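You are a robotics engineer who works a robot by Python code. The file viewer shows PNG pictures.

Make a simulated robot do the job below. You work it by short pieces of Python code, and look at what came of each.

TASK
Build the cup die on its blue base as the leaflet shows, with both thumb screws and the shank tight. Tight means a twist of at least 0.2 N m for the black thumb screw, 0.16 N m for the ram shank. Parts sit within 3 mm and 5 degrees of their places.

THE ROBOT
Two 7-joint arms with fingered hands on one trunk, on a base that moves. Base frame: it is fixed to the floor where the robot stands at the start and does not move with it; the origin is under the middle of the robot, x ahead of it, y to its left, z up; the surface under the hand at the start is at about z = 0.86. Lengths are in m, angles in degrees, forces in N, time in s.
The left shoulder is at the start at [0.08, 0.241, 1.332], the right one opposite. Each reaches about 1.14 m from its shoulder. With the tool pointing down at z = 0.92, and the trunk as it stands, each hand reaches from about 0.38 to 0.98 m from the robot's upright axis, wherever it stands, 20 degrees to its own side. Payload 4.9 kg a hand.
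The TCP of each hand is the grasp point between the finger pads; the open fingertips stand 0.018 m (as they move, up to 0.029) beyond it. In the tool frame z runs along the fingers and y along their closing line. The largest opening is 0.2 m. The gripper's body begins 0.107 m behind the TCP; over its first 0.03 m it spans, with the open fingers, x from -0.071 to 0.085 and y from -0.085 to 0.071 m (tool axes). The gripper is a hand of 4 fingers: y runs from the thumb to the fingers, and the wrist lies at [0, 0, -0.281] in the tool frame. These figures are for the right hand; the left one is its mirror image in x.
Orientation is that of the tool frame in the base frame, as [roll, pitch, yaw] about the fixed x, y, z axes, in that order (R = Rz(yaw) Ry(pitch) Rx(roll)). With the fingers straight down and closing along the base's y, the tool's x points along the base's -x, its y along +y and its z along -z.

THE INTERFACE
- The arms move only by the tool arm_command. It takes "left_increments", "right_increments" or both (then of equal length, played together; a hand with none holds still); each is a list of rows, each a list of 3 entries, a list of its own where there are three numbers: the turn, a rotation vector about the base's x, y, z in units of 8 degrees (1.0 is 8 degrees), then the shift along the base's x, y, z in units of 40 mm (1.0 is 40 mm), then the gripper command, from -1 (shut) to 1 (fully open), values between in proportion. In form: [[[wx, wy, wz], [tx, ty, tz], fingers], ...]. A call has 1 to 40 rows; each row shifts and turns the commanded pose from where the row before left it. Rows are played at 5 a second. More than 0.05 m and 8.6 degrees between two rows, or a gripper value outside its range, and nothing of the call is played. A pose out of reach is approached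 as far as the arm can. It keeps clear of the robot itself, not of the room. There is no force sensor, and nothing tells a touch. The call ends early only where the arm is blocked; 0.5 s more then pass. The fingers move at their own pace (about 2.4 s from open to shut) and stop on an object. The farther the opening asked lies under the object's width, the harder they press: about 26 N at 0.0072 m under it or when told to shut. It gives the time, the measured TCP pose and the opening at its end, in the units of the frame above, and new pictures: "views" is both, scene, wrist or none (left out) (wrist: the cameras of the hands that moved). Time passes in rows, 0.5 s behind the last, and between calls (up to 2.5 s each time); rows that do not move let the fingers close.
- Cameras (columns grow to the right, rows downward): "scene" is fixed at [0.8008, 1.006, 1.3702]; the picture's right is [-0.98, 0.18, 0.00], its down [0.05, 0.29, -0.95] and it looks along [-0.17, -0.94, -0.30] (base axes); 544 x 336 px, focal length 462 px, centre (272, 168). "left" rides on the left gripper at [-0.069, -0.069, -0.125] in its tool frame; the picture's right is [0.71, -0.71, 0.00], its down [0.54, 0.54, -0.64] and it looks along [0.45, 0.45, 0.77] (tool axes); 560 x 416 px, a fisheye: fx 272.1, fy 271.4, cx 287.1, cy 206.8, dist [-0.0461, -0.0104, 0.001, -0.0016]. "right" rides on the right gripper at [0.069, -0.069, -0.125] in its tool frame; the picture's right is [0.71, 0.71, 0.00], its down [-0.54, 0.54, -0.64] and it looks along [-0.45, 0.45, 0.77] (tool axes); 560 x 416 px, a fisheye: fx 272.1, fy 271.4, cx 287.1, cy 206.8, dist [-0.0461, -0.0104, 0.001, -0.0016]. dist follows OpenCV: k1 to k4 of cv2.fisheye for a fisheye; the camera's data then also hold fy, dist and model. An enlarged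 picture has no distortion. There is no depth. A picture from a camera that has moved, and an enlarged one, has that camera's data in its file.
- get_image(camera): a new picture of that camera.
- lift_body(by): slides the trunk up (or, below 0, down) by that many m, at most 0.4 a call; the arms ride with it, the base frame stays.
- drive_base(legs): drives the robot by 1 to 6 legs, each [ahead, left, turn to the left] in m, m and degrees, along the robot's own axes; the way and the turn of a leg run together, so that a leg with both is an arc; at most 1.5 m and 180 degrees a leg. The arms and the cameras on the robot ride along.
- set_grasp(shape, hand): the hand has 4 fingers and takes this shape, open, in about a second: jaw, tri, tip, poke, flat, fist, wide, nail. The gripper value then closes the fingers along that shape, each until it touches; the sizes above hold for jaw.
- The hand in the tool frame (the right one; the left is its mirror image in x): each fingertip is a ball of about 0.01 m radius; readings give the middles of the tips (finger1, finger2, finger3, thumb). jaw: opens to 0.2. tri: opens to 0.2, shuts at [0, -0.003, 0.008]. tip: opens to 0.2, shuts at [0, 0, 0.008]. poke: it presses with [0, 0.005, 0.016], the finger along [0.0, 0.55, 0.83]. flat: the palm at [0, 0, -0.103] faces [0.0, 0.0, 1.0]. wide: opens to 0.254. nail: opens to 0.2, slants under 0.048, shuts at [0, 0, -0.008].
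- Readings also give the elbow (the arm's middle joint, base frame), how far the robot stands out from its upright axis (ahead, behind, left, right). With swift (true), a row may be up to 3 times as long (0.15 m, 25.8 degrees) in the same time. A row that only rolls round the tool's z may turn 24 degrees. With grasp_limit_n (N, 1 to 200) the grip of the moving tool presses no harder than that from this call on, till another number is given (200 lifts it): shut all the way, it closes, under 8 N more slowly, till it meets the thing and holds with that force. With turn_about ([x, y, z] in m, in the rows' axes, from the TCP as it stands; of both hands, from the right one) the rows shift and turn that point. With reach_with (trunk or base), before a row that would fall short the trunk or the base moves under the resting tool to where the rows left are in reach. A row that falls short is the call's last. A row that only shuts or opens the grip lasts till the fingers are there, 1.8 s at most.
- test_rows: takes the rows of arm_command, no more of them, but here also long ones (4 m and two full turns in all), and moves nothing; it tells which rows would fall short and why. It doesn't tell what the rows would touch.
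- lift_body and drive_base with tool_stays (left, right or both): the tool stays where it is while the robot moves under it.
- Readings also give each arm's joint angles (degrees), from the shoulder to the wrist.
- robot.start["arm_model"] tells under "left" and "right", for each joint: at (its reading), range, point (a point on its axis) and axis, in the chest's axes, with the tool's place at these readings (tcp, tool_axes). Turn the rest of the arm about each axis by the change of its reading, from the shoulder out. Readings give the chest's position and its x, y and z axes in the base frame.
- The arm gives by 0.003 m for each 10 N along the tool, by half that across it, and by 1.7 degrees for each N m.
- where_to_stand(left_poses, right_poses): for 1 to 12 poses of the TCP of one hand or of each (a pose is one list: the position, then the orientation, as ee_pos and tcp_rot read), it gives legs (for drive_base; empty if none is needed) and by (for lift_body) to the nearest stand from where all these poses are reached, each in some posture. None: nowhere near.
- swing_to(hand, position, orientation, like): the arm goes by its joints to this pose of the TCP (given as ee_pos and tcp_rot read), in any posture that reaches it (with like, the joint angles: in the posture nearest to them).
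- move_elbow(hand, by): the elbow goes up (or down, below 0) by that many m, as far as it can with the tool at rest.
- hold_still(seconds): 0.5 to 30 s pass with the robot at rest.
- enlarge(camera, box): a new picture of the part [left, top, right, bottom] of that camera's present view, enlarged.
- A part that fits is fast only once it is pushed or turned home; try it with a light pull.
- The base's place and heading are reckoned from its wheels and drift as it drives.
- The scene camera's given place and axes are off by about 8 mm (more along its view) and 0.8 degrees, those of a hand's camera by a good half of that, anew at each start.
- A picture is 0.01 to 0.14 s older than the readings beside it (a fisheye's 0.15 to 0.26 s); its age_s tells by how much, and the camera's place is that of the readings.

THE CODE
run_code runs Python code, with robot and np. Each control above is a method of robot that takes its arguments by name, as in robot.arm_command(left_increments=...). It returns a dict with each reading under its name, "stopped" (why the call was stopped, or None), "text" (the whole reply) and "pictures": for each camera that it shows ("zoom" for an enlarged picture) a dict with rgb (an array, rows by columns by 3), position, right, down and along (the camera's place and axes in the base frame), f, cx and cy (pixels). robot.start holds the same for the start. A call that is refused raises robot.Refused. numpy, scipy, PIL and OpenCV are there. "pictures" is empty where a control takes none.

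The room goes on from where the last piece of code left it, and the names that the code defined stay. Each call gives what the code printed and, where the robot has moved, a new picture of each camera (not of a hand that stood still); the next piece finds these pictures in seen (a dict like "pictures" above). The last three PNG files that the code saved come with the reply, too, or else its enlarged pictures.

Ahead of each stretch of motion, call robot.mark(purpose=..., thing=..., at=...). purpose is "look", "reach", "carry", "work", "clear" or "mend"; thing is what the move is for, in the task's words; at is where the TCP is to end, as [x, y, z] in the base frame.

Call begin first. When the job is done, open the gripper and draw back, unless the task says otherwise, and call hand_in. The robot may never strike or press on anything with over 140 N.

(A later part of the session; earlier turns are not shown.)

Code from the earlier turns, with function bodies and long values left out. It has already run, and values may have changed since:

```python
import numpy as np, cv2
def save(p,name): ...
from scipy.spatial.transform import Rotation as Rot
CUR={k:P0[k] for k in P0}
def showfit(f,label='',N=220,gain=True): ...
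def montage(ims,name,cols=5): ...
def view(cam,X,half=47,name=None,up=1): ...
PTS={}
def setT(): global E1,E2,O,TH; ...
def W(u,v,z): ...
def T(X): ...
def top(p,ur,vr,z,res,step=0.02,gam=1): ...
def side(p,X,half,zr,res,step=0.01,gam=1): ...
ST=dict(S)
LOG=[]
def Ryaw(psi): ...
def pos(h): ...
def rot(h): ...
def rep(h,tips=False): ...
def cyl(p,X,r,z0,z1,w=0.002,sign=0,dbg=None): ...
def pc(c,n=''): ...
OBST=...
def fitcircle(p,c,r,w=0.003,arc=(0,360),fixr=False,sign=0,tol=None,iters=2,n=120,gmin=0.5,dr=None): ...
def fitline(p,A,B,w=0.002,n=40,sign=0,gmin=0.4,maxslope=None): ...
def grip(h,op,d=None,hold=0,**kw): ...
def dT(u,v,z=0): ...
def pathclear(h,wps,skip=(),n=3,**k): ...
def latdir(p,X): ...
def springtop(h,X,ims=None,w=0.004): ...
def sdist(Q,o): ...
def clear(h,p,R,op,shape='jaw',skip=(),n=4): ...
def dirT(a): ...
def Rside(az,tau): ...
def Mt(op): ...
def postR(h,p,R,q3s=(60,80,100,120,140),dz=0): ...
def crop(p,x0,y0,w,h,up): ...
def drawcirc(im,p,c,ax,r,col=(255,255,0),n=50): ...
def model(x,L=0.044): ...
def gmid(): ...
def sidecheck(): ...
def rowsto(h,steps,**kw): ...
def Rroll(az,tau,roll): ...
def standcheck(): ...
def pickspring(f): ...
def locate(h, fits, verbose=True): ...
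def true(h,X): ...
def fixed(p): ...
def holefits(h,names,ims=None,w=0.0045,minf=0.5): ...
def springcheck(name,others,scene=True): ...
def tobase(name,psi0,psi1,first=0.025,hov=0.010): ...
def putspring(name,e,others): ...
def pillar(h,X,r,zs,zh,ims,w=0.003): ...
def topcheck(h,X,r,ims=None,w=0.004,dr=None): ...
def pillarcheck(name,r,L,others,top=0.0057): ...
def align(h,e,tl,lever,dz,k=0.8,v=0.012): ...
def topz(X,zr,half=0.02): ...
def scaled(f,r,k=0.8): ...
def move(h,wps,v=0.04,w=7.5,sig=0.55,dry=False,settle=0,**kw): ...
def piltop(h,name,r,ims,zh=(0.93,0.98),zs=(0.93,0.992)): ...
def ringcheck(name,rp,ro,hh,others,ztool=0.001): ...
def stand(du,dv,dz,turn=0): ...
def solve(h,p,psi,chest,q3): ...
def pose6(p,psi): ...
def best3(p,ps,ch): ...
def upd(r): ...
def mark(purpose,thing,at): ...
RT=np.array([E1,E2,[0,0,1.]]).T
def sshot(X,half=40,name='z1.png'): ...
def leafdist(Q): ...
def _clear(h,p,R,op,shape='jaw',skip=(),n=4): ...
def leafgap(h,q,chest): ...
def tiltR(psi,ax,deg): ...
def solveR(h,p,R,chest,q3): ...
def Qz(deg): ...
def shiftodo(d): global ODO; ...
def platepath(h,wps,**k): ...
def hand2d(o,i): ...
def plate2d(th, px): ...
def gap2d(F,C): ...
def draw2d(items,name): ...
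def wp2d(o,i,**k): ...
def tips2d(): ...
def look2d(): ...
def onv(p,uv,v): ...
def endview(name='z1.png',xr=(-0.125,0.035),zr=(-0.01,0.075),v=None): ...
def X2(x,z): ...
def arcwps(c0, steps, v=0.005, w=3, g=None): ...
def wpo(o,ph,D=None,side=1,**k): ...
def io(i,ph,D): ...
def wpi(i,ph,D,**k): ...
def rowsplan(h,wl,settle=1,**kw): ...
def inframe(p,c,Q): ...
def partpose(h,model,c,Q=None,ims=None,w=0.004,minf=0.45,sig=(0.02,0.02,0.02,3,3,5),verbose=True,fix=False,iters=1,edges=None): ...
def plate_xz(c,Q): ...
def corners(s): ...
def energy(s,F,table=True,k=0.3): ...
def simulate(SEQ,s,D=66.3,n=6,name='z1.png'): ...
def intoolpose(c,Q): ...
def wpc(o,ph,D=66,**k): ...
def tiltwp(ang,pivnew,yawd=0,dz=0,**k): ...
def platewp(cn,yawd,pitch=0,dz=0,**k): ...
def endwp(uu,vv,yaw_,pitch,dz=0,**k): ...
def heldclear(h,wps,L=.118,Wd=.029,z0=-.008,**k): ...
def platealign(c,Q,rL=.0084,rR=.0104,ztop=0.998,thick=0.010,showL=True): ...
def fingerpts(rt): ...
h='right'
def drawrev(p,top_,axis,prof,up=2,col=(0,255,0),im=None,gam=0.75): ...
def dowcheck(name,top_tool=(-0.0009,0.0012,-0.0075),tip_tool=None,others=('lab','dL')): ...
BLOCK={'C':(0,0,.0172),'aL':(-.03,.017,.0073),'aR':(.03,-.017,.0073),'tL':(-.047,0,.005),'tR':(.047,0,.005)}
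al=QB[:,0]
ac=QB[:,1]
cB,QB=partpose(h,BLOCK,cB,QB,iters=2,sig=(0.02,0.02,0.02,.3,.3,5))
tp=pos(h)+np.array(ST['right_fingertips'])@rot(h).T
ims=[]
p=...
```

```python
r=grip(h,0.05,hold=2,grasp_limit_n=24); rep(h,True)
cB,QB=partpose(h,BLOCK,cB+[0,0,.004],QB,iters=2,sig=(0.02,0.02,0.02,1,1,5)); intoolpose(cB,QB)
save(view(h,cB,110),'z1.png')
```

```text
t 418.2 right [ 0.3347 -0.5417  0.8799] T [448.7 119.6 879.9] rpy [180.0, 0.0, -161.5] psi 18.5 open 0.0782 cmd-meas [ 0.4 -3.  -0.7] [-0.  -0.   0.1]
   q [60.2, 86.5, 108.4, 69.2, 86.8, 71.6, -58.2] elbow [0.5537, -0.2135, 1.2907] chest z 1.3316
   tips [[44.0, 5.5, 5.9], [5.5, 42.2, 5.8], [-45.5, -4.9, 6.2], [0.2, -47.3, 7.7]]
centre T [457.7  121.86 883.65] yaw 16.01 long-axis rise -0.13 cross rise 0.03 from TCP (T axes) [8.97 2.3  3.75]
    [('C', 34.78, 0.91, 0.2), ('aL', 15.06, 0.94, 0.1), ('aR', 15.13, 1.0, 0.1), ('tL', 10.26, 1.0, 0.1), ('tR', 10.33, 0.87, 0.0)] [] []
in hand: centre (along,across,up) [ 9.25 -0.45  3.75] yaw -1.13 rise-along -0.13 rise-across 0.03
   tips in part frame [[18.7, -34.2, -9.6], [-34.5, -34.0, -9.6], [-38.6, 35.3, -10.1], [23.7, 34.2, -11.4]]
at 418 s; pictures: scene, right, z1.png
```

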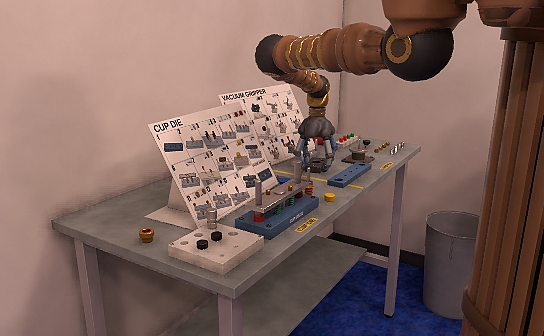

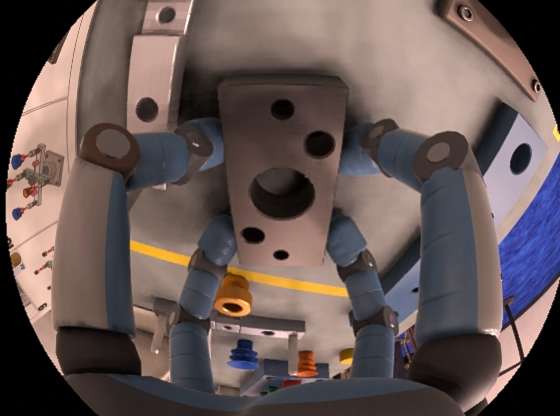

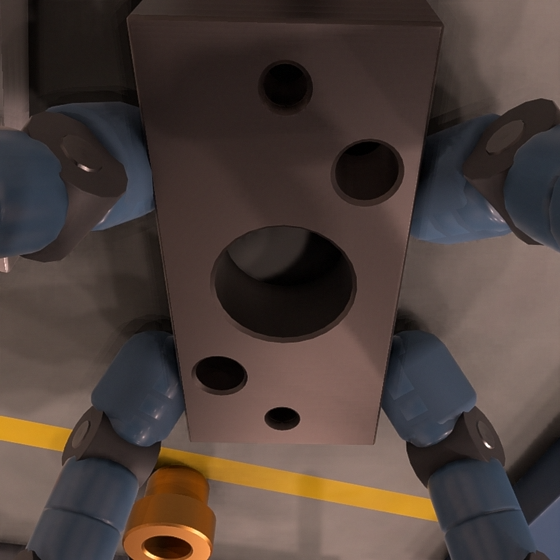

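```python
OBST.pop('dieblock',None)
mark('carry','black die block',W(-.009,0,.955))
R0=rot(h); cin=R0.T@(cB-pos(h)); Qin=R0.T@QB
move(h,[dict(d=(0,0,.035),v=.01)],sig=0.7,settle=1); rep(h,True)
def heldpose(model,sig=(0.02,0.02,0.02,3,3,5),**k):
    global cin,Qin
    c,Q=partpose(h,model,pos(h)+rot(h)@cin,rot(h)@Qin,iters=2,sig=sig,**k); intoolpose(c,Q); cin=rot(h).T@(c-pos(h)); Qin=rot(h).T@Q; return c,Q
cB,QB=heldpose(BLOCK)
sshot(cB,25,'z1.png')
```

```text
t 420.0 right [ 0.334  -0.543   0.9159] T [450.2 119.9 915.9] rpy [179.8, 0.1, -161.5] psi 18.5 open 0.078 cmd-meas [ 1.1 -1.7 -1.7] [-0.22  0.03  0.1 ]
   q [59.4, 89.0, 106.9, 71.1, 85.3, 73.9, -58.7] elbow [0.5587, -0.2104, 1.3083] chest z 1.331
   tips [[45.2, 3.6, 7.2], [4.7, 44.2, 5.9], [-45.0, -4.1, 7.7], [0.2, -47.3, 7.7]]
centre T [459.04 121.99 919.1 ] yaw 16.71 long-axis rise -0.55 cross rise 0.33 from TCP (T axes) [8.88 2.04 3.2 ]
    [('C', 34.78, 0.89, 0.2), ('aL', 15.04, 0.93, 0.1), ('aR', 15.13, 1.0, 0.1), ('tL', 10.25, 1.0, 0.0), ('tR', 10.32, 0.7, 0.0)] [] []
in hand: centre (along,across,up) [ 9.08 -0.67  3.23] yaw -0.43 rise-along -0.34 rise-across 0.40
   tips in part frame [[20.7, -33.8, -10.1], [-36.7, -34.2, -9.1], [-38.2, 35.0, -11.4], [24.3, 34.1, -11.0]]
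at 420 s; pictures: scene, right, z1.png
```

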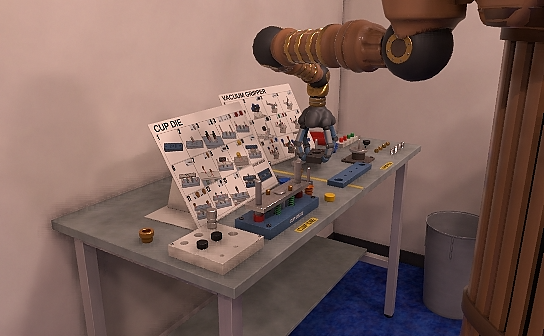

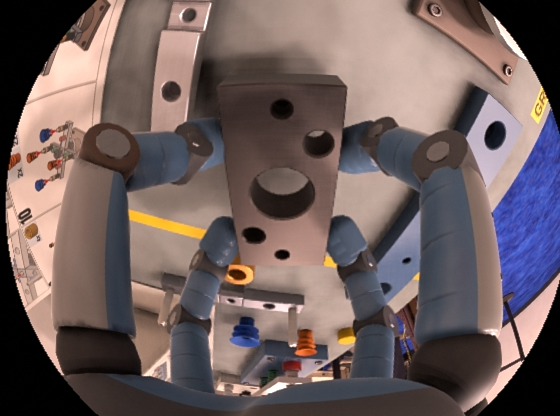

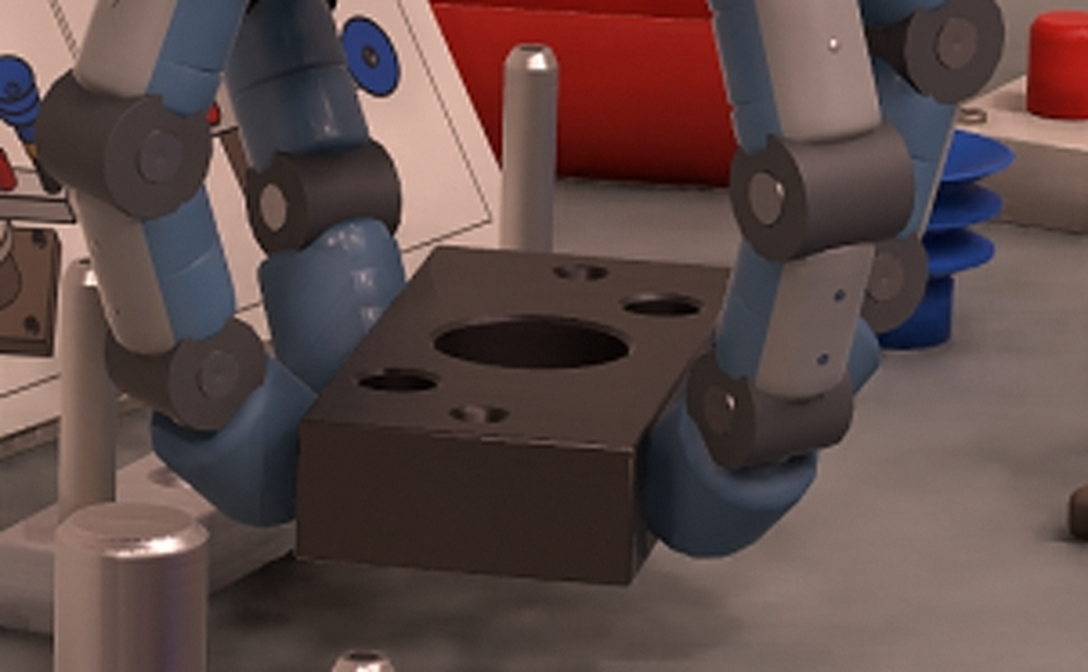

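```python
def place_cmd(c_t,Q_t,cin,Qin):
    R=Q_t@Qin.T; return c_t-R@cin,R
p1,R1=place_cmd(W(0,0,.9345+.024+.0145+.008),RT,cin,Qin)
print(T(p1),np.degrees(Rot.from_matrix(R1@Ryaw(1.83).T).as_rotvec()))
dd=np.array([0,-.0023,-.0015])
wps=[dict(p=W(.42,.112,.975),psi=17),dict(p=W(.25,.06,1.034),psi=8),dict(p=W(.02,.003,1.034),psi=1.85),dict(p=p1+dd+[0,0,.03],psi=1.85),dict(p=p1+dd,psi=1.85,v=.01)]
pathclear(h,wps,n=4,v=.025,sig=.7); heldclear(h,wps,L=.068,Wd=.028,z0=-.021,v=.025,sig=.7)
move(h,wps,v=.025,sig=.7,dry=True)
```

```text
[-9.06305017e-03  5.83057978e-04  9.77713431e-01] [ 0.03352283  0.52432124 -0.03671701]
clear [(9.1, 'dowL', 'f3'), (10.1, 'dowR', 'f1'), (17.5, 'pilR', 'f1'), (21.8, 'punch', 'f1')]
held [('dowR', 6.8), ('dowL', 9.4), ('pilR', 10.5), ('pilL', 16.7), ('punch', 16.8)]
26 every row is in reach
at 420 s; pictures: scene
```

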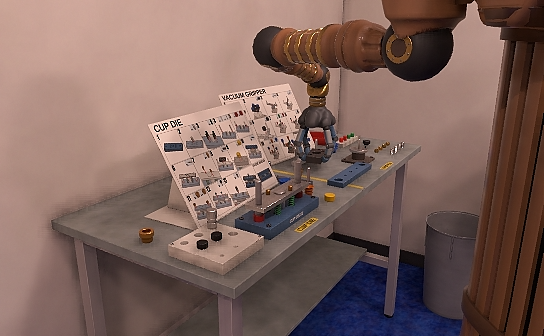

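```python
wps[1]['p']=W(.25,.06,1.037); wps[2]['p']=W(.012,.002,1.037)
move(h,wps,v=.025,sig=.7,settle=2); rep(h,True)
cB,QB=heldpose(BLOCK)
save(view(h,W(0,0,.95),120),'z1.png')
sshot(W(0,0,.955),30,'z2.png')
```

```text
t 427.0 right [ 0.5655 -0.1268  0.9792] T [-1.080e+01  3.000e-01  9.792e+02] rpy [179.9, -0.1, -178.3] psi 1.7 open 0.0788 cmd-meas [-1.  -3.8 -3. ] [-0.1  -0.1   0.15]
   q [-2.2, 101.9, 107.8, 138.5, 95.3, 69.4, -47.4] elbow [0.8086, 0.1671, 1.4077] chest z 1.3304
   tips [[45.2, 3.6, 7.2], [2.9, 43.7, 7.6], [-45.0, -4.1, 7.7], [0.0, -46.5, 6.8]]
centre T [-1.7600e+00 -4.3000e-01  9.8217e+02] yaw -0.44 long-axis rise -0.03 cross rise 0.52 from TCP (T axes) [ 9.06 -0.72  2.97]
    [('C', 34.8, 0.97, 0.2), ('aL', 15.04, 0.83, 0.2), ('aR', 15.14, 0.97, 0.2), ('tL', 10.27, 0.95, 0.0), ('tR', 10.32, 0.93, 0.1)] [] []
in hand: centre (along,across,up) [ 9.05 -0.78  2.96] yaw -0.78 rise-along -0.03 rise-across 0.66
   tips in part frame [[20.8, -33.6, -9.8], [-37.5, -32.8, -10.2], [-38.4, 34.9, -11.1], [23.4, 33.9, -10.1]]
at 427 s; pictures: scene, right, z1.png, z2.png
```

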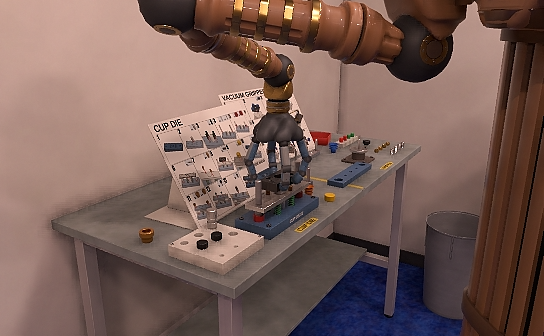

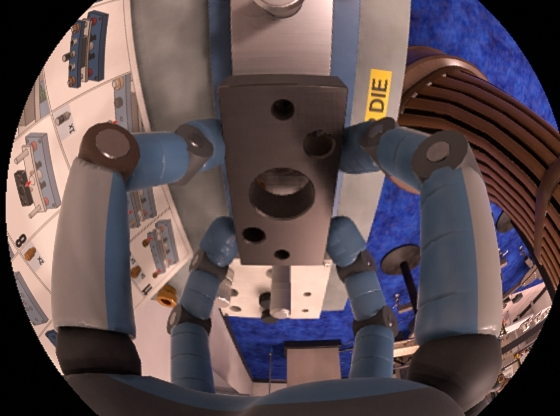

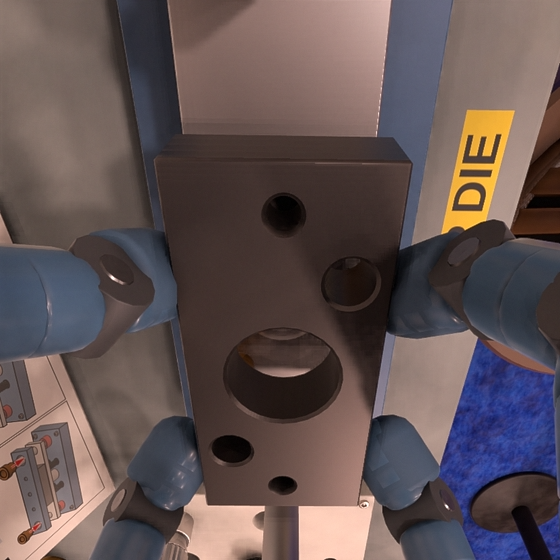

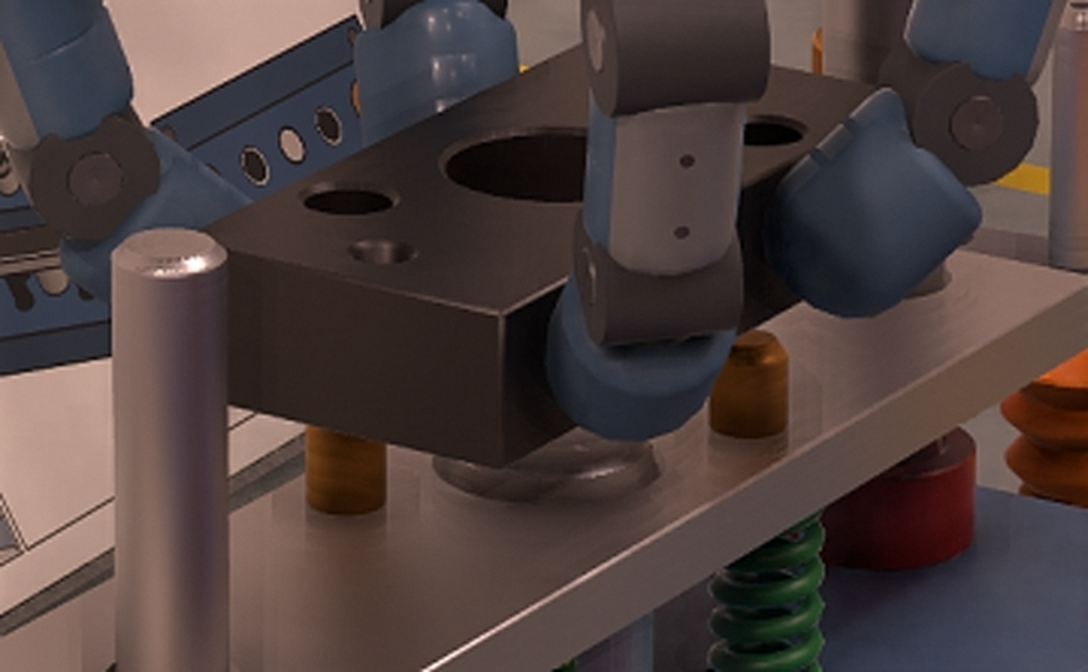

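```python
ims=[]
# stripper edges from the hand camera
p=view(h,W(.075,0,.9345),75)
for s in(-1,1):
    l=fitline(p,W(.055,s*.0288,.9345),W(.095,s*.0288,.9345),0.003,maxslope=0.05); print('edge',s,(T(l['A'])*1e3).round(2),(T(l['B'])*1e3).round(2),l['frac'])
p=view(h,W(.1,0,.9345),40); f=fitcircle(p,W(.1,0,.9345),.0114,0.004,dr=0.0012); print('holeR',(T(f['c'])*1e3).round(2),f['r'],f['frac']); ims.append(showfit(f,'R',230))
XL=W(-.1,0,.998); p=view(h,XL,22); f=fitcircle(p,XL,.0065,0.005,dr=0.0008); print('pilL top',(T(f['c'])*1e3).round(2),f['r'],f['frac']); ims.append(showfit(f,'L',230))
F=holefits(h,['lab'])
for x in F: print('lab',(T(x[1])*1e3).round(2),(T(x[2])*1e3).round(2))
for k,dn in(('aL','dL'),('tL',None),('aR','dR')):
    X=cB+QB@[BLOCK[k][0],BLOCK[k][1],0]; ps=view('scene',X,14); g=fitcircle(ps,X,BLOCK[k][2],0.004,dr=0.0006); a=latdir(CUR['scene'],X)
    if g: print(k,'scene',(T(g['c'])*1e3).round(2),round(g['frac'],2),'lat vs nominal %.2f'%((g['c']-W(BLOCK[k][0],BLOCK[k][1],0))@a*1e3),'hand says %.2f'%((X-W(BLOCK[k][0],BLOCK[k][1],0))@a*1e3)); ims.append(showfit(g,k,230))
    if dn: pc(cyl(view('scene',PTS[dn]+[0,0,.006],14),PTS[dn],.006,.9365,.944,0.002),dn)
montage(ims,'z1.png')
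```

```text
edge -1 [ 55.   -27.68 934.5 ] [ 95.   -27.59 934.5 ] 1.0
edge 1 [ 55.    29.77 934.5 ] [ 95.    29.57 934.5 ] 1.0
holeR [9.913e+01 7.300e-01 9.345e+02] 0.011471915692105697 0.44166666666666665
pilL top [-102.21    1.23  998.  ] 0.006271078845715209 0.9
aL scene [-31.88  15.13 982.34] 0.57 lat vs nominal 0.54 hand says -0.72
dL lat [ 0.05 -0.05] dia [11.83 11.98] dDist 8.88 frac [0.97, 0.95] a_T [ 0.55 -0.84]
tL scene [-50.92   2.59 982.19] 0.16 lat vs nominal -4.31 hand says -0.90
aR scene [ 28.07 -18.89 982.  ] 0.39 lat vs nominal 0.66 hand says -0.38
dR lat [-1.17  0.6 ] dia [13.16  9.5 ] dDist 69.71 frac [0.95, 1.0] a_T [ 0.5  -0.86]
at 427 s; pictures: z1.png
```

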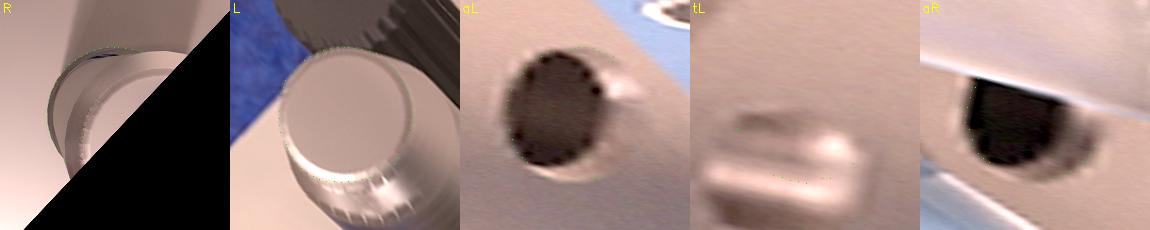

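```python
Rn=Rot.from_rotvec(E1*np.radians(-0.4)).as_matrix()@Ryaw(1.85+0.45)
move(h,[dict(d=dT(.0003,.0011,-.0075),R=Rn,v=.005)],sig=0.4,settle=2); rep(h)
cB,QB=heldpose(BLOCK)
def stripedges(u0=.055,u1=.095):
    p=view(h,W(.075,0,.9345),75); o=[]
    for s in(-1,1):
        l=fitline(p,W(u0,s*.0288,.9345),W(u1,s*.0288,.9345),0.003,maxslope=0.05); o.append([T(l['A'])[1]*1e3,T(l['B'])[1]*1e3])
    o=np.array(o); print('strip mid v',o.mean(0).round(2),'width',(o[1]-o[0]).round(2))
stripedges()
p=view(h,W(.1,0,.9345),40); f=fitcircle(p,W(.1,0,.9345),.0114,0.004,dr=0.0006); print('holeR',(T(f['c'])*1e3).round(2),f['r'],f['frac'])
for k in('aL','aR'):
    X=cB+QB@[BLOCK[k][0],BLOCK[k][1],0]; ps=view('scene',X,14); g=fitcircle(ps,X,BLOCK[k][2],0.004,dr=0.0006); a=latdir(CUR['scene'],X)
    if g: print(k,'scene',(T(g['c'])*1e3).round(2),round(g['frac'],2),'lat vs nominal %.2f'%((g['c']-W(BLOCK[k][0],BLOCK[k][1],0))@a*1e3))
```

```text
t 428.5 right [ 0.5663 -0.1292  0.9699] T [ -9.6   2.5 969.9] rpy [180.0, -0.1, -177.8] psi 2.2 open 0.0788 cmd-meas [-1.2 -2.3 -1.2] [0.28 0.19 0.1 ]
   q [-1.9, 101.2, 108.8, 138.0, 96.4, 69.3, -47.9] elbow [0.8078, 0.1678, 1.4031] chest z 1.3304
centre T [-8.8000e-01  1.8900e+00  9.7311e+02] yaw 0.02 long-axis rise -0.08 cross rise 0.59 from TCP (T axes) [ 8.76 -0.64  3.21]
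    [('C', 34.83, 0.97, 0.0), ('aL', 15.04, 0.86, 0.1), ('aR', 15.13, 0.97, 0.1), ('tL', 10.27, 0.97, 0.1), ('tR', 10.32, 0.88, 0.1)] [] []
in hand: centre (along,across,up) [ 8.75 -0.77  3.2 ] yaw -0.81 rise-along -0.16 rise-across 0.66
   tips in part frame [[21.2, -33.6, -10.0], [-37.1, -32.8, -10.5], [-38.1, 34.8, -11.4], [23.7, 33.9, -10.3]]
strip mid v [1.81 1.74] width [57.25 56.98]
holeR [100.78   1.14 934.5 ] 0.010867911677633115 0.4083333333333333
aL scene [-29.22  18.55 973.33] 0.61 lat vs nominal -0.87
aR scene [ 31.2  -15.26 972.9 ] 0.43 lat vs nominal -0.90
at 429 s; pictures: scene, right, 1458_zoom.png, 1459_zoom.png, 1460_zoom.png
```

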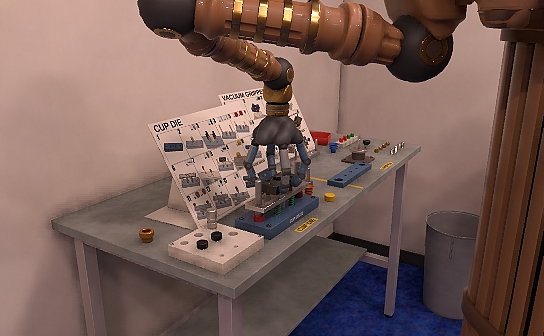

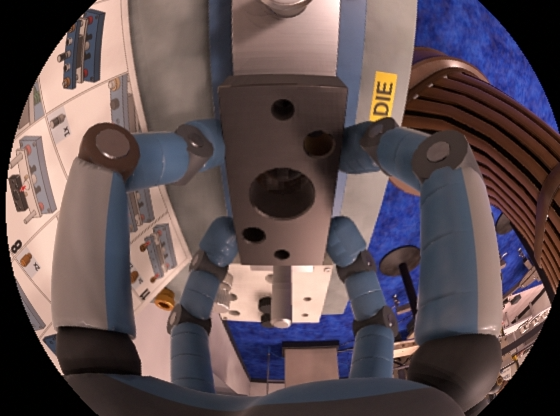

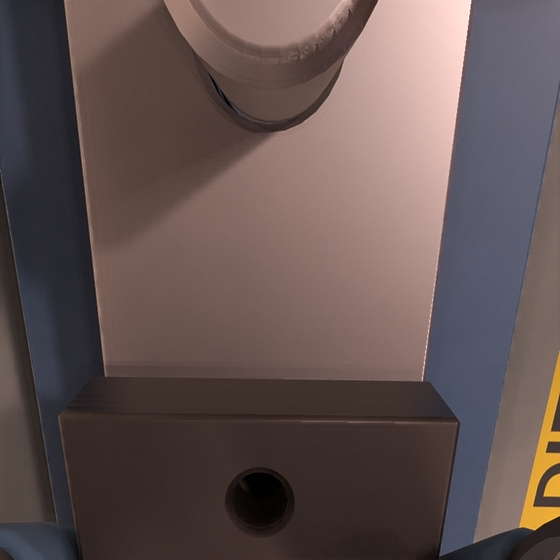

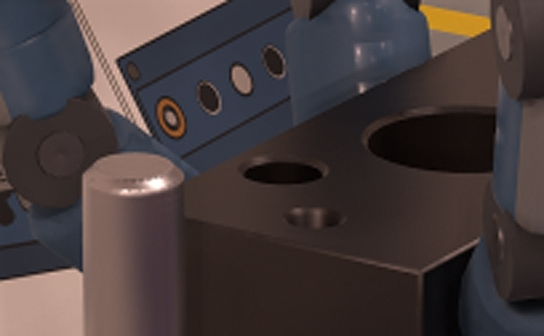

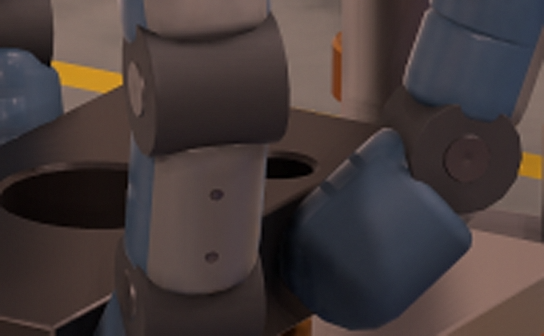

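```python
rowsto(h,[(dT(.0011,-.0002,-.002),.05),(dT(0,0,-.003),.05),(dT(0,0,-.003),.05),(dT(0,0,-.003),.05),(dT(0,0,-.003),.05),(dT(0,0,-.002),.05),((0,0,0),.05),((0,0,0),.05)]); rep(h,True)
cB,QB=heldpose(BLOCK); stripedges(.065,.095)
sshot(W(0,0,.94),30,'z2.png')
```

```text
t 430.6 right [ 0.5649 -0.1305  0.9551] T [ -7.7   2.4 955.1] rpy [179.9, -0.1, -177.8] psi 2.2 open 0.0787 cmd-meas [-0.7 -1.7 -2.4] [0.18 0.19 0.1 ]
   q [-1.2, 99.9, 110.7, 137.4, 98.5, 68.9, -48.4] elbow [0.8095, 0.1624, 1.3938] chest z 1.3304
   tips [[45.1, 4.8, 6.9], [3.7, 44.0, 6.6], [-45.0, -4.1, 7.7], [0.0, -46.5, 6.8]]
centre T [  1.03   1.83 958.26] yaw 0.01 long-axis rise -0.12 cross rise 0.45 from TCP (T axes) [ 8.76 -0.58  3.16]
    [('C', 34.83, 0.98, 0.0), ('aL', 15.05, 0.89, 0.1), ('aR', 15.13, 0.97, 0.1), ('tL', 10.27, 0.95, 0.1), ('tR', 10.33, 0.88, 0.1)] [] []
in hand: centre (along,across,up) [ 8.75 -0.72  3.16] yaw -0.83 rise-along -0.12 rise-across 0.59
   tips in part frame [[20.3, -34.4, -9.7], [-36.7, -33.6, -9.5], [-38.2, 34.8, -11.3], [23.7, 33.8, -10.3]]
strip mid v [1.4  1.36] width [57.18 56.96]
at 431 s; pictures: scene, right, z2.png
```

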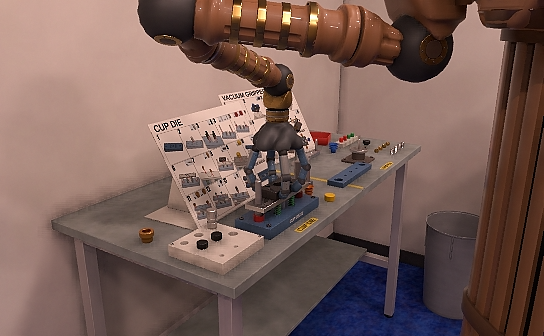

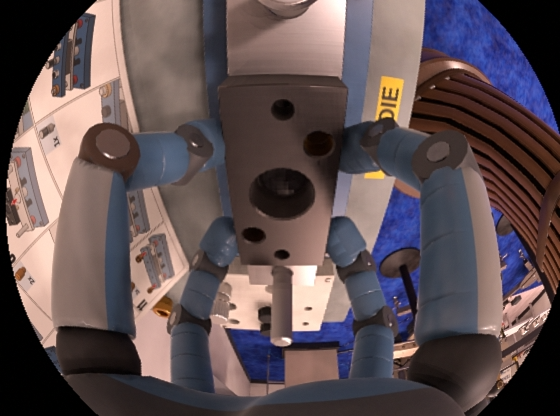

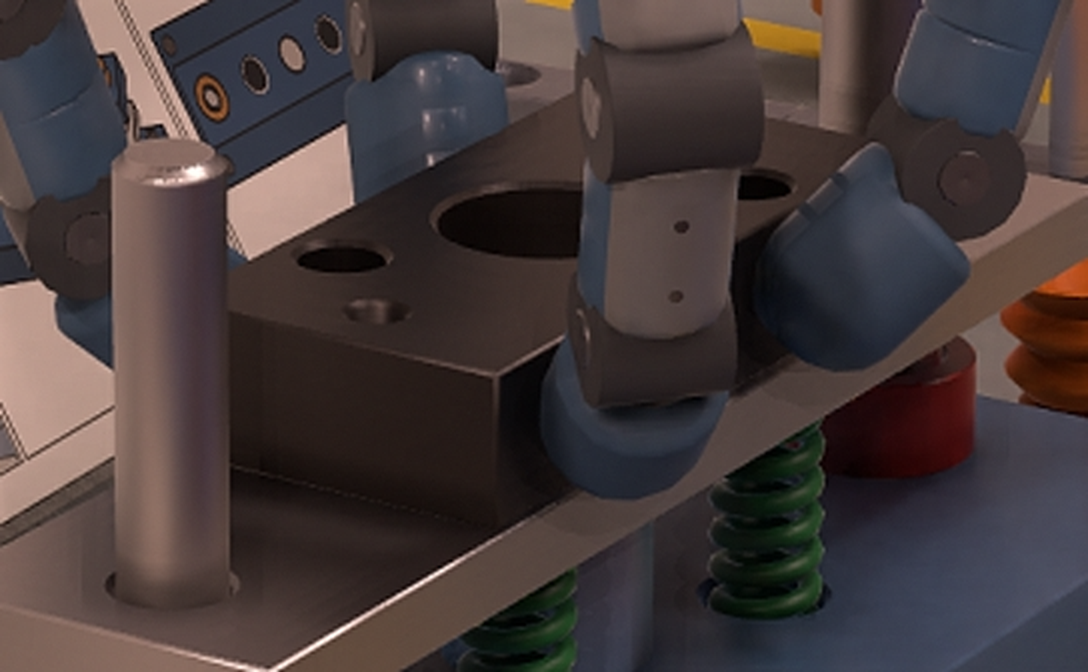

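```python
mark('clear','black die block',pos(h)+[0,0,.03])
r=grip(h,0.104,grasp_limit_n=200); rep(h,True)
OBST['block']=('b',-.0585,.0585,-.028,.028,.958)
cB,QB=partpose(h,BLOCK,cB,QB,iters=2,sig=(0.02,0.02,0.02,1,1,5))
for d in LOG:
    for s in('right','left'):
        if s+'_opening' in d and 0.015<d[s+'_opening']<0.036 and d[s+'_ee_pos'][2]<0.895 and d['time']<330 and d[s+'_ee_pos'][0]<0.7: print(d['time'],s,(T(np.array(d[s+'_ee_pos']))*1e3).round(1),d[s+'_opening'],(np.array(d[s+'_fingertips'])*1e3).round(0).tolist())
PD=PTS['pad']
for psi in range(-45,50,10):
    print(psi,clear(h,np.r_[PD[:2],.882],psi,0.044,'jaw',skip=('pad','table'),n=3))
```

```text
t 432.2 right [ 0.5647 -0.1303  0.9551] T [ -7.7   2.1 955.1] rpy [-179.9, -0.2, -177.8] psi 2.2 open 0.1039 cmd-meas [-0.5 -1.9 -2.4] [0.38 0.09 0.1 ]
   q [-1.3, 99.8, 110.8, 137.4, 98.6, 68.8, -48.4] elbow [0.8103, 0.1648, 1.3894] chest z 1.328
   tips [[62.3, -0.3, 7.8], [0.3, 60.4, 7.7], [-61.0, -0.3, 9.0], [-0.5, -61.1, 7.8]]
centre T [  1.09   1.85 958.07] yaw -0.01 long-axis rise -0.08 cross rise 0.13 from TCP (T axes) [ 8.82 -0.27  2.97]
    [('C', 34.79, 0.97, 0.3), ('aL', 15.04, 0.9, 0.2), ('aR', 15.15, 0.94, 0.2), ('tL', 10.27, 0.97, 0.0), ('tR', 10.33, 0.95, 0.1)] [] []
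72.8 right [368.7 250.7 890.9] 0.0292 [[18.0, -4.0, 4.0], [-2.0, 17.0, 4.0], [-11.0, 0.0, 1.0], [0.0, -14.0, 2.0]]
196.8 right [336.9 199.5 879.3] 0.0252 [[22.0, -1.0, 7.0], [-0.0, 22.0, 7.0], [-21.0, -1.0, 7.0], [-0.0, -20.0, 6.0]]
-45 [(-5.5, 'orangecup', 'f3'), (-1.5, 'base', 'f2'), (17.3, 'strip', 'f2')]
-35 [(-14.8, 'orangecup', 'f3'), (5.3, 'base', 'f2'), (29.7, 'strip', 'f2')]
-25 [(-23.1, 'orangecup', 'f3'), (14.3, 'base', 'f2'), (31.6, 'pilR', 'palm')]
-15 [(-21.6, 'orangecup', 'f3'), (23.4, 'base', 'f2'), (28.9, 'strip', 'f3')]
-5 [(-12.2, 'orangecup', 'f3'), (17.1, 'base', 'f3'), (18.5, 'strip', 'f3')]
5 [(-3.1, 'orangecup', 'f3'), (9.4, 'strip', 'f3'), (10.4, 'base', 'f3')]
15 [(2.0, 'strip', 'f3'), (4.9, 'base', 'f3'), (5.2, 'orangecup', 'f3')]
25 [(-2.3, 'strip', 'f3'), (0.9, 'base', 'f3'), (10.6, 'orangecup', 'th')]
35 [(-1.6, 'base', 'f3'), (3.0, 'orangecup', 'th'), (5.4, 'strip', 'f3')]
45 [(-5.5, 'orangecup', 'th'), (-1.5, 'base', 'f3'), (17.3, 'strip', 'f3')]
at 432 s; pictures: scene, right, 1474_zoom.png, 1475_zoom.png, 1476_zoom.png
```

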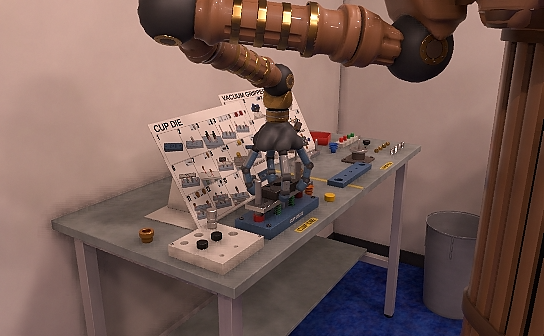

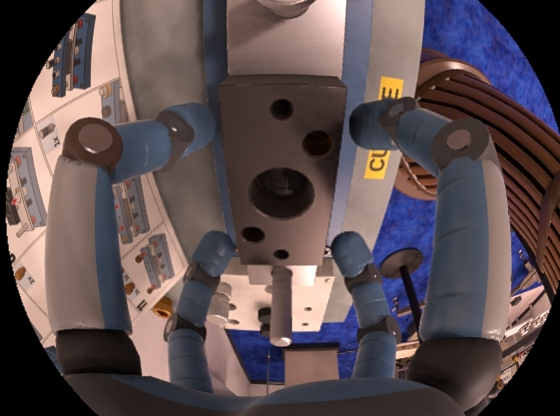

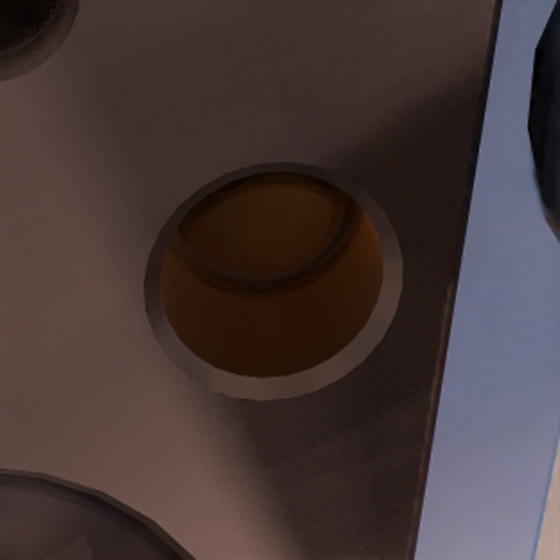

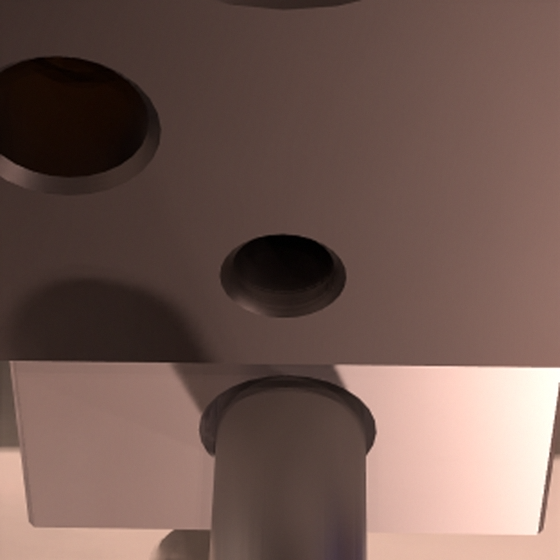

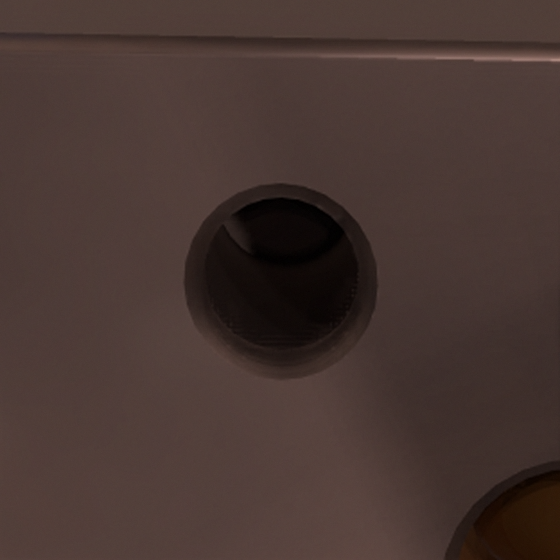

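```python
mark('reach','yellow pad',np.r_[PD[:2],0.881])
hov=np.r_[PD[:2],0.935]+dT(.004,-.001,0)
wps=[dict(d=(0,0,.045)),dict(p=W(.03,-.015,1.03),g=.08),dict(p=W(.16,-.055,1.03),psi=16,g=.04),dict(p=hov+[0,0,.045],psi=20,g=.036),dict(p=hov,v=.02)]
pathclear(h,wps,n=5,skip=('block','strip','dowL','dowR'))
pathclear(h,wps[:],n=3,skip=('block','dowL','dowR'))
move(h,wps,sig=0.6,settle=2); rep(h,True)
ims=[]
fp=topcheck(h,PD,.0150,ims,0.006,dr=0.0012)
XO=W(.172,-.008,.905); fo=topcheck(h,XO,.016,ims,0.008,dr=0.002)
montage(ims,'z1.png')
save(top(view(h,W(.17,-.04,.88),110),(.09,.26),(-.115,.04),.8904,0.00018,0.01,0.7),'z2.png')
print(fingerpts(0.028).round(4))
```

```text
clear [(13.4, 'pilR', 'th'), (21.4, 'orangecup', 'f3'), (29.4, 'sFR', 'f1'), (31.3, 'sFL', 'f2'), (32.1, 'sBR', 'th')]
clear [(13.4, 'pilR', 'th'), (17.0, 'strip', 'f1'), (21.4, 'orangecup', 'f3')]
t 435.1 right [ 0.3784 -0.2344  0.9379] T [196.2 -60.9 937.9] rpy [180.0, -0.1, -160.0] psi 20.0 open 0.0373 cmd-meas [-0.6 -0.8 -2.9] [ 0.03 -0.09 -0.  ]
   q [30.9, 96.2, 110.4, 129.6, 98.4, 70.5, -91.0] elbow [0.7283, -0.0701, 1.3655] chest z 1.3296
   tips [[26.7, -0.3, 8.0], [0.9, 27.3, 8.0], [-27.3, 0.2, 7.3], [0.1, -28.1, 7.8]]
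top [194.26 -59.42 877.39] dia 31.43 0.76 tool [-2.46 -0.46 60.51]
top [170.97  -7.27 905.  ] dia 32.29 0.22 tool [-46.44 -36.83  32.82]
[[ 0.028  -0.008 ]
 [ 0.0311 -0.0059]
 [ 0.0341 -0.0038]
 [ 0.0372 -0.0017]
 [ 0.0403  0.0004]
 [ 0.0433  0.0025]
 [ 0.0464  0.0046]
 [ 0.0494  0.0067]
 [ 0.0494  0.0067]
 [ 0.0524  0.0123]
 [ 0.0554  0.018 ]
 [ 0.0583  0.0236]
 [ 0.0613  0.0292]
 [ 0.0643  0.0349]
 [ 0.0672  0.0405]
 [ 0.0702  0.0461]
 [ 0.0702  0.0461]
 [ 0.0679  0.0548]
 [ 0.0656  0.0635]
 [ 0.0632  0.0722]
 [ 0.0609  0.0809]
 [ 0.0586  0.0896]
 [ 0.0563  0.0983]
 [ 0.054   0.107 ]]
at 435 s; pictures: scene, right, z1.png, z2.png
```

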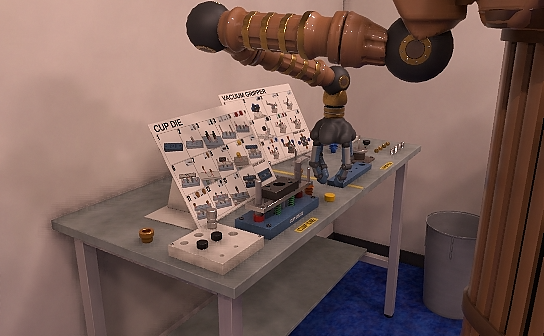

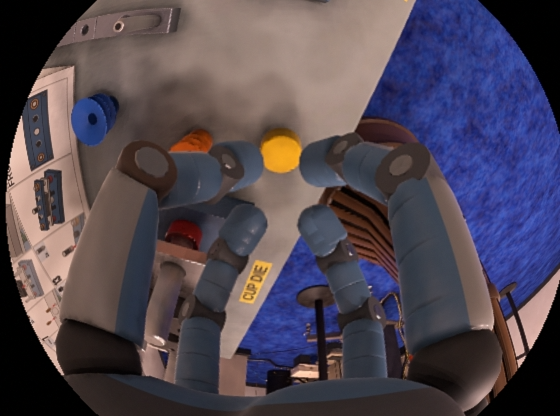

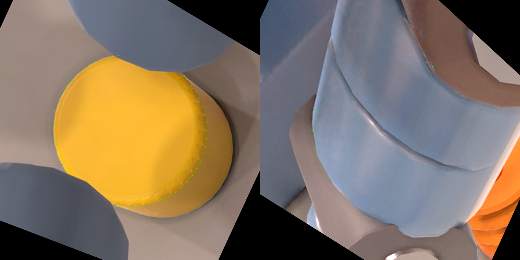

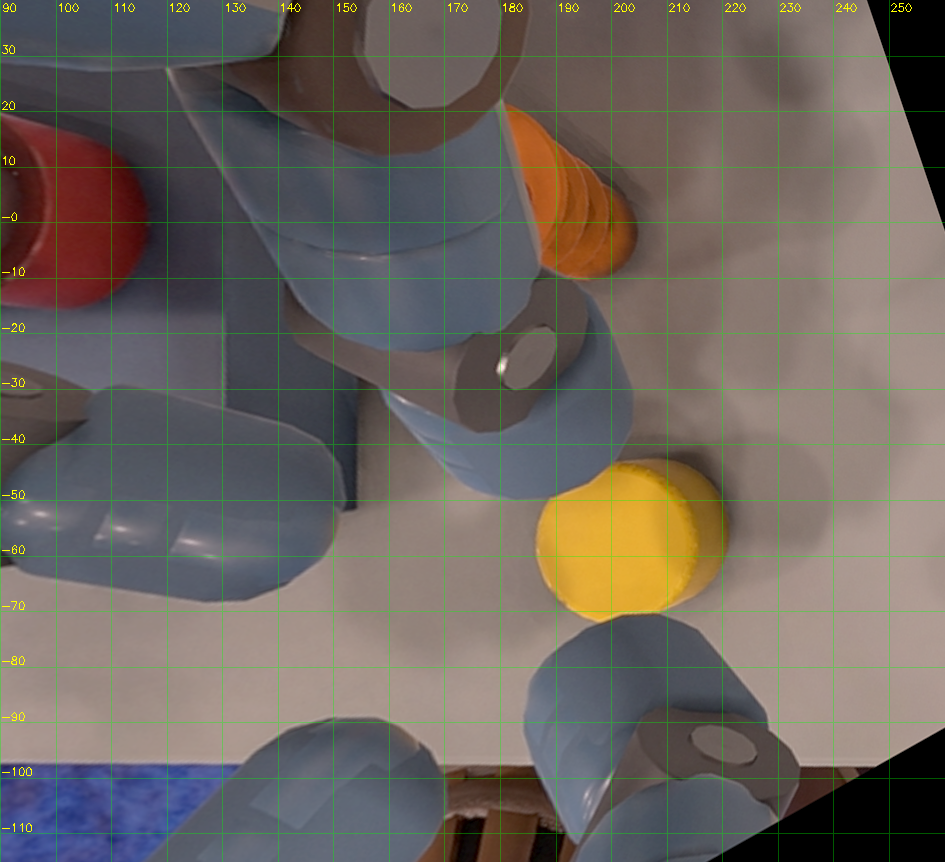

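```python
ps=view('scene',W(.175,-.004,.885),16); save(side(ps,W(.172,-.008,0),0.03,(0.85,0.92),0.0001,0.005,0.7),'z1.png')
p=view(h,W(.178,0,.875),30); save(top(p,(.14,.21),(-.03,.04),.8605,0.0001,0.005,0.7),'z2.png')
for psi in (14,17,20,23):
    print(psi,clear(h,W(.196,-.0603,.882),psi,0.036,'jaw',skip=('pad','table'),n=3))
```

```text
14 [(3.4, 'orangecup', 'f3'), (6.7, 'strip', 'f3'), (9.5, 'base', 'f3')]
17 [(4.8, 'strip', 'f3'), (5.8, 'orangecup', 'f3'), (8.2, 'base', 'f3')]
20 [(3.1, 'strip', 'f3'), (7.0, 'base', 'f3'), (8.2, 'orangecup', 'f3')]
23 [(2.0, 'strip', 'f3'), (6.0, 'base', 'f3'), (10.5, 'orangecup', 'f3')]
at 435 s; pictures: z1.png, z2.png
```

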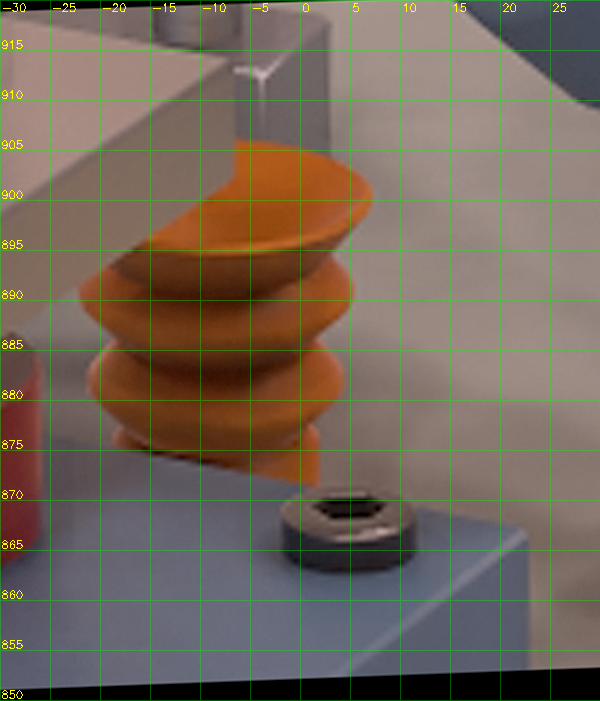

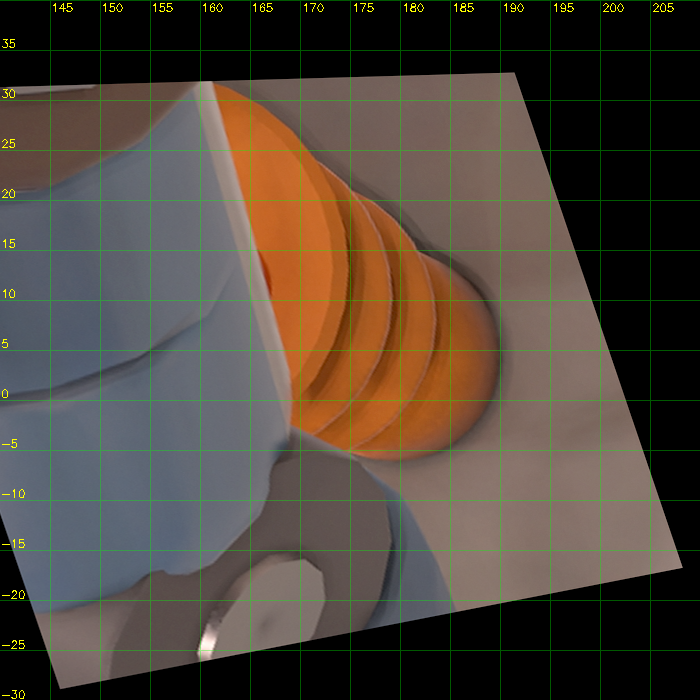

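```python
OBST['orangecup']=('c',.1795,.004,.016,.906)
for psi in (4,8,11,14):
    print(psi,clear(h,W(.1945,-.0595,.882),psi,0.038,'jaw',skip=('pad','table'),n=3))
dd=np.array([0,-.002,-.0016])
tg=W(.1943,-.0594,.8815)+dd
wps=[dict(p=tg+[0,0,.028],psi=11,g=.039,v=.014),dict(p=tg,v=.009)]
pathclear(h,wps,n=4,skip=('table',),sig=.45)
move(h,wps,sig=.45,settle=2); rep(h,True)
ims=[]; fp=topcheck(h,fp['c'],.0155,ims,0.004,dr=0.0008); montage(ims,'z1.png')
sshot(PD,18,'z2.png')
```

```text
4 [(8.8, 'orangecup', 'f3'), (12.4, 'strip', 'f3'), (13.1, 'base', 'f3')]
8 [(9.2, 'strip', 'f3'), (10.8, 'base', 'f3'), (12.5, 'orangecup', 'f3')]
11 [(7.0, 'strip', 'f3'), (9.3, 'base', 'f3'), (15.1, 'orangecup', 'f3')]
14 [(4.9, 'strip', 'f3'), (7.8, 'base', 'f3'), (17.6, 'orangecup', 'f3')]
clear [(0.8, 'pad', 'f3'), (8.1, 'strip', 'f3'), (9.3, 'base', 'f3'), (13.2, 'orangecup', 'f3')]
t 437.0 right [ 0.3805 -0.2331  0.881 ] T [193.8 -60.2 881. ] rpy [179.9, 0.0, -168.9] psi 11.1 open 0.041 cmd-meas [ 0.3 -3.  -1.1] [-0.1  -0.02 -0.1 ]
   q [32.4, 92.5, 116.9, 126.6, 104.6, 67.2, -82.8] elbow [0.7236, -0.0803, 1.3291] chest z 1.3326
   tips [[28.7, 0.0, 7.8], [-0.7, 28.5, 7.4], [-28.6, 0.1, 8.5], [-0.2, -29.6, 8.1]]
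top [194.   -60.12 877.39] dia 31.37 1.0 tool [ 0.11 -0.24  3.61]
at 437 s; pictures: scene, right, z1.png, z2.png
```

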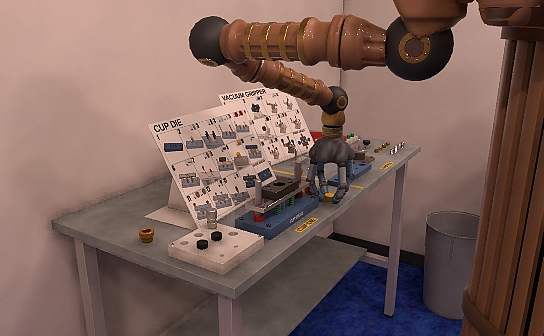

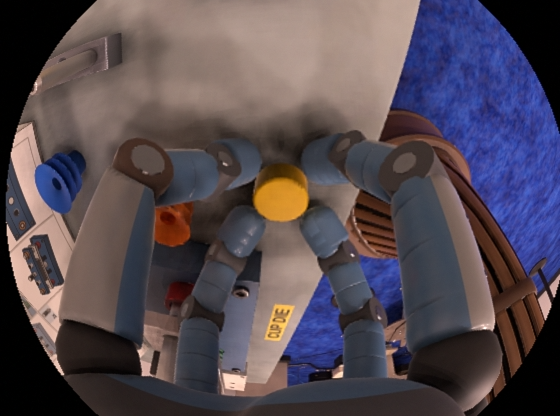

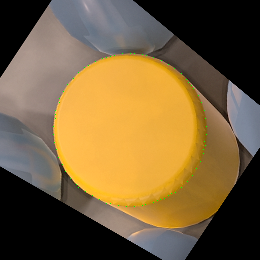

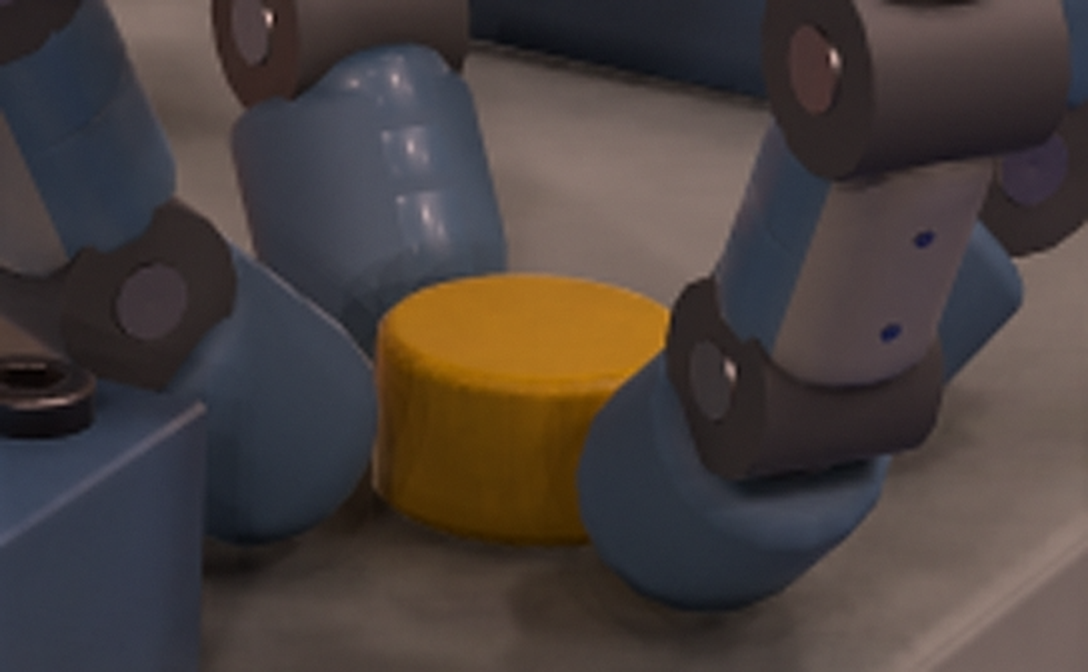

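```python
r=grip(h,0.015,hold=1,grasp_limit_n=10); rep(h,True)
OBST.pop('pad',None)
mark('carry','yellow pad',W(0,0,.9785))
move(h,[dict(d=dT(.003,0,.035),v=.012)],sig=0.5,settle=1); rep(h,True)
ims=[]; fp=topcheck(h,pos(h)-[0,0,.0036],.0157,ims,0.004,dr=0.0008); montage(ims,'z1.png')
ps=view('scene',pos(h)-[0,0,.01],14); save(side(ps,pos(h),0.035,(0.885,0.935),0.00008,0.005,0.7),'z2.png')
```

```text
t 438.1 right [ 0.3805 -0.2332  0.881 ] T [193.9 -60.2 881. ] rpy [179.9, 0.0, -168.9] psi 11.1 open 0.0309 cmd-meas [ 0.3 -2.9 -1.1] [-0.1  -0.02 -0.1 ]
   q [32.4, 92.5, 116.9, 126.7, 104.6, 67.2, -82.8] elbow [0.7236, -0.0803, 1.3291] chest z 1.3326
   tips [[23.3, 0.3, 7.0], [0.4, 23.1, 6.8], [-23.2, 0.9, 6.7], [0.0, -23.0, 7.1]]
t 439.4 right [ 0.3794 -0.2366  0.9176] T [197.1 -58.6 917.6] rpy [-180.0, 0.1, -168.9] psi 11.1 open 0.0309 cmd-meas [-0.7 -1.6 -2.7] [-0.02  0.1  -0.1 ]
   q [31.7, 95.1, 113.3, 128.2, 100.6, 68.7, -82.2] elbow [0.7231, -0.0699, 1.3533] chest z 1.3326
   tips [[23.3, 0.3, 7.0], [0.4, 23.1, 6.8], [-23.2, 0.9, 6.7], [0.0, -23.0, 7.1]]
top [197.17 -59.2  914.  ] dia 31.56 0.69 tool [0.42 0.41 3.6 ]
at 439 s; pictures: scene, right, z1.png, z2.png
```

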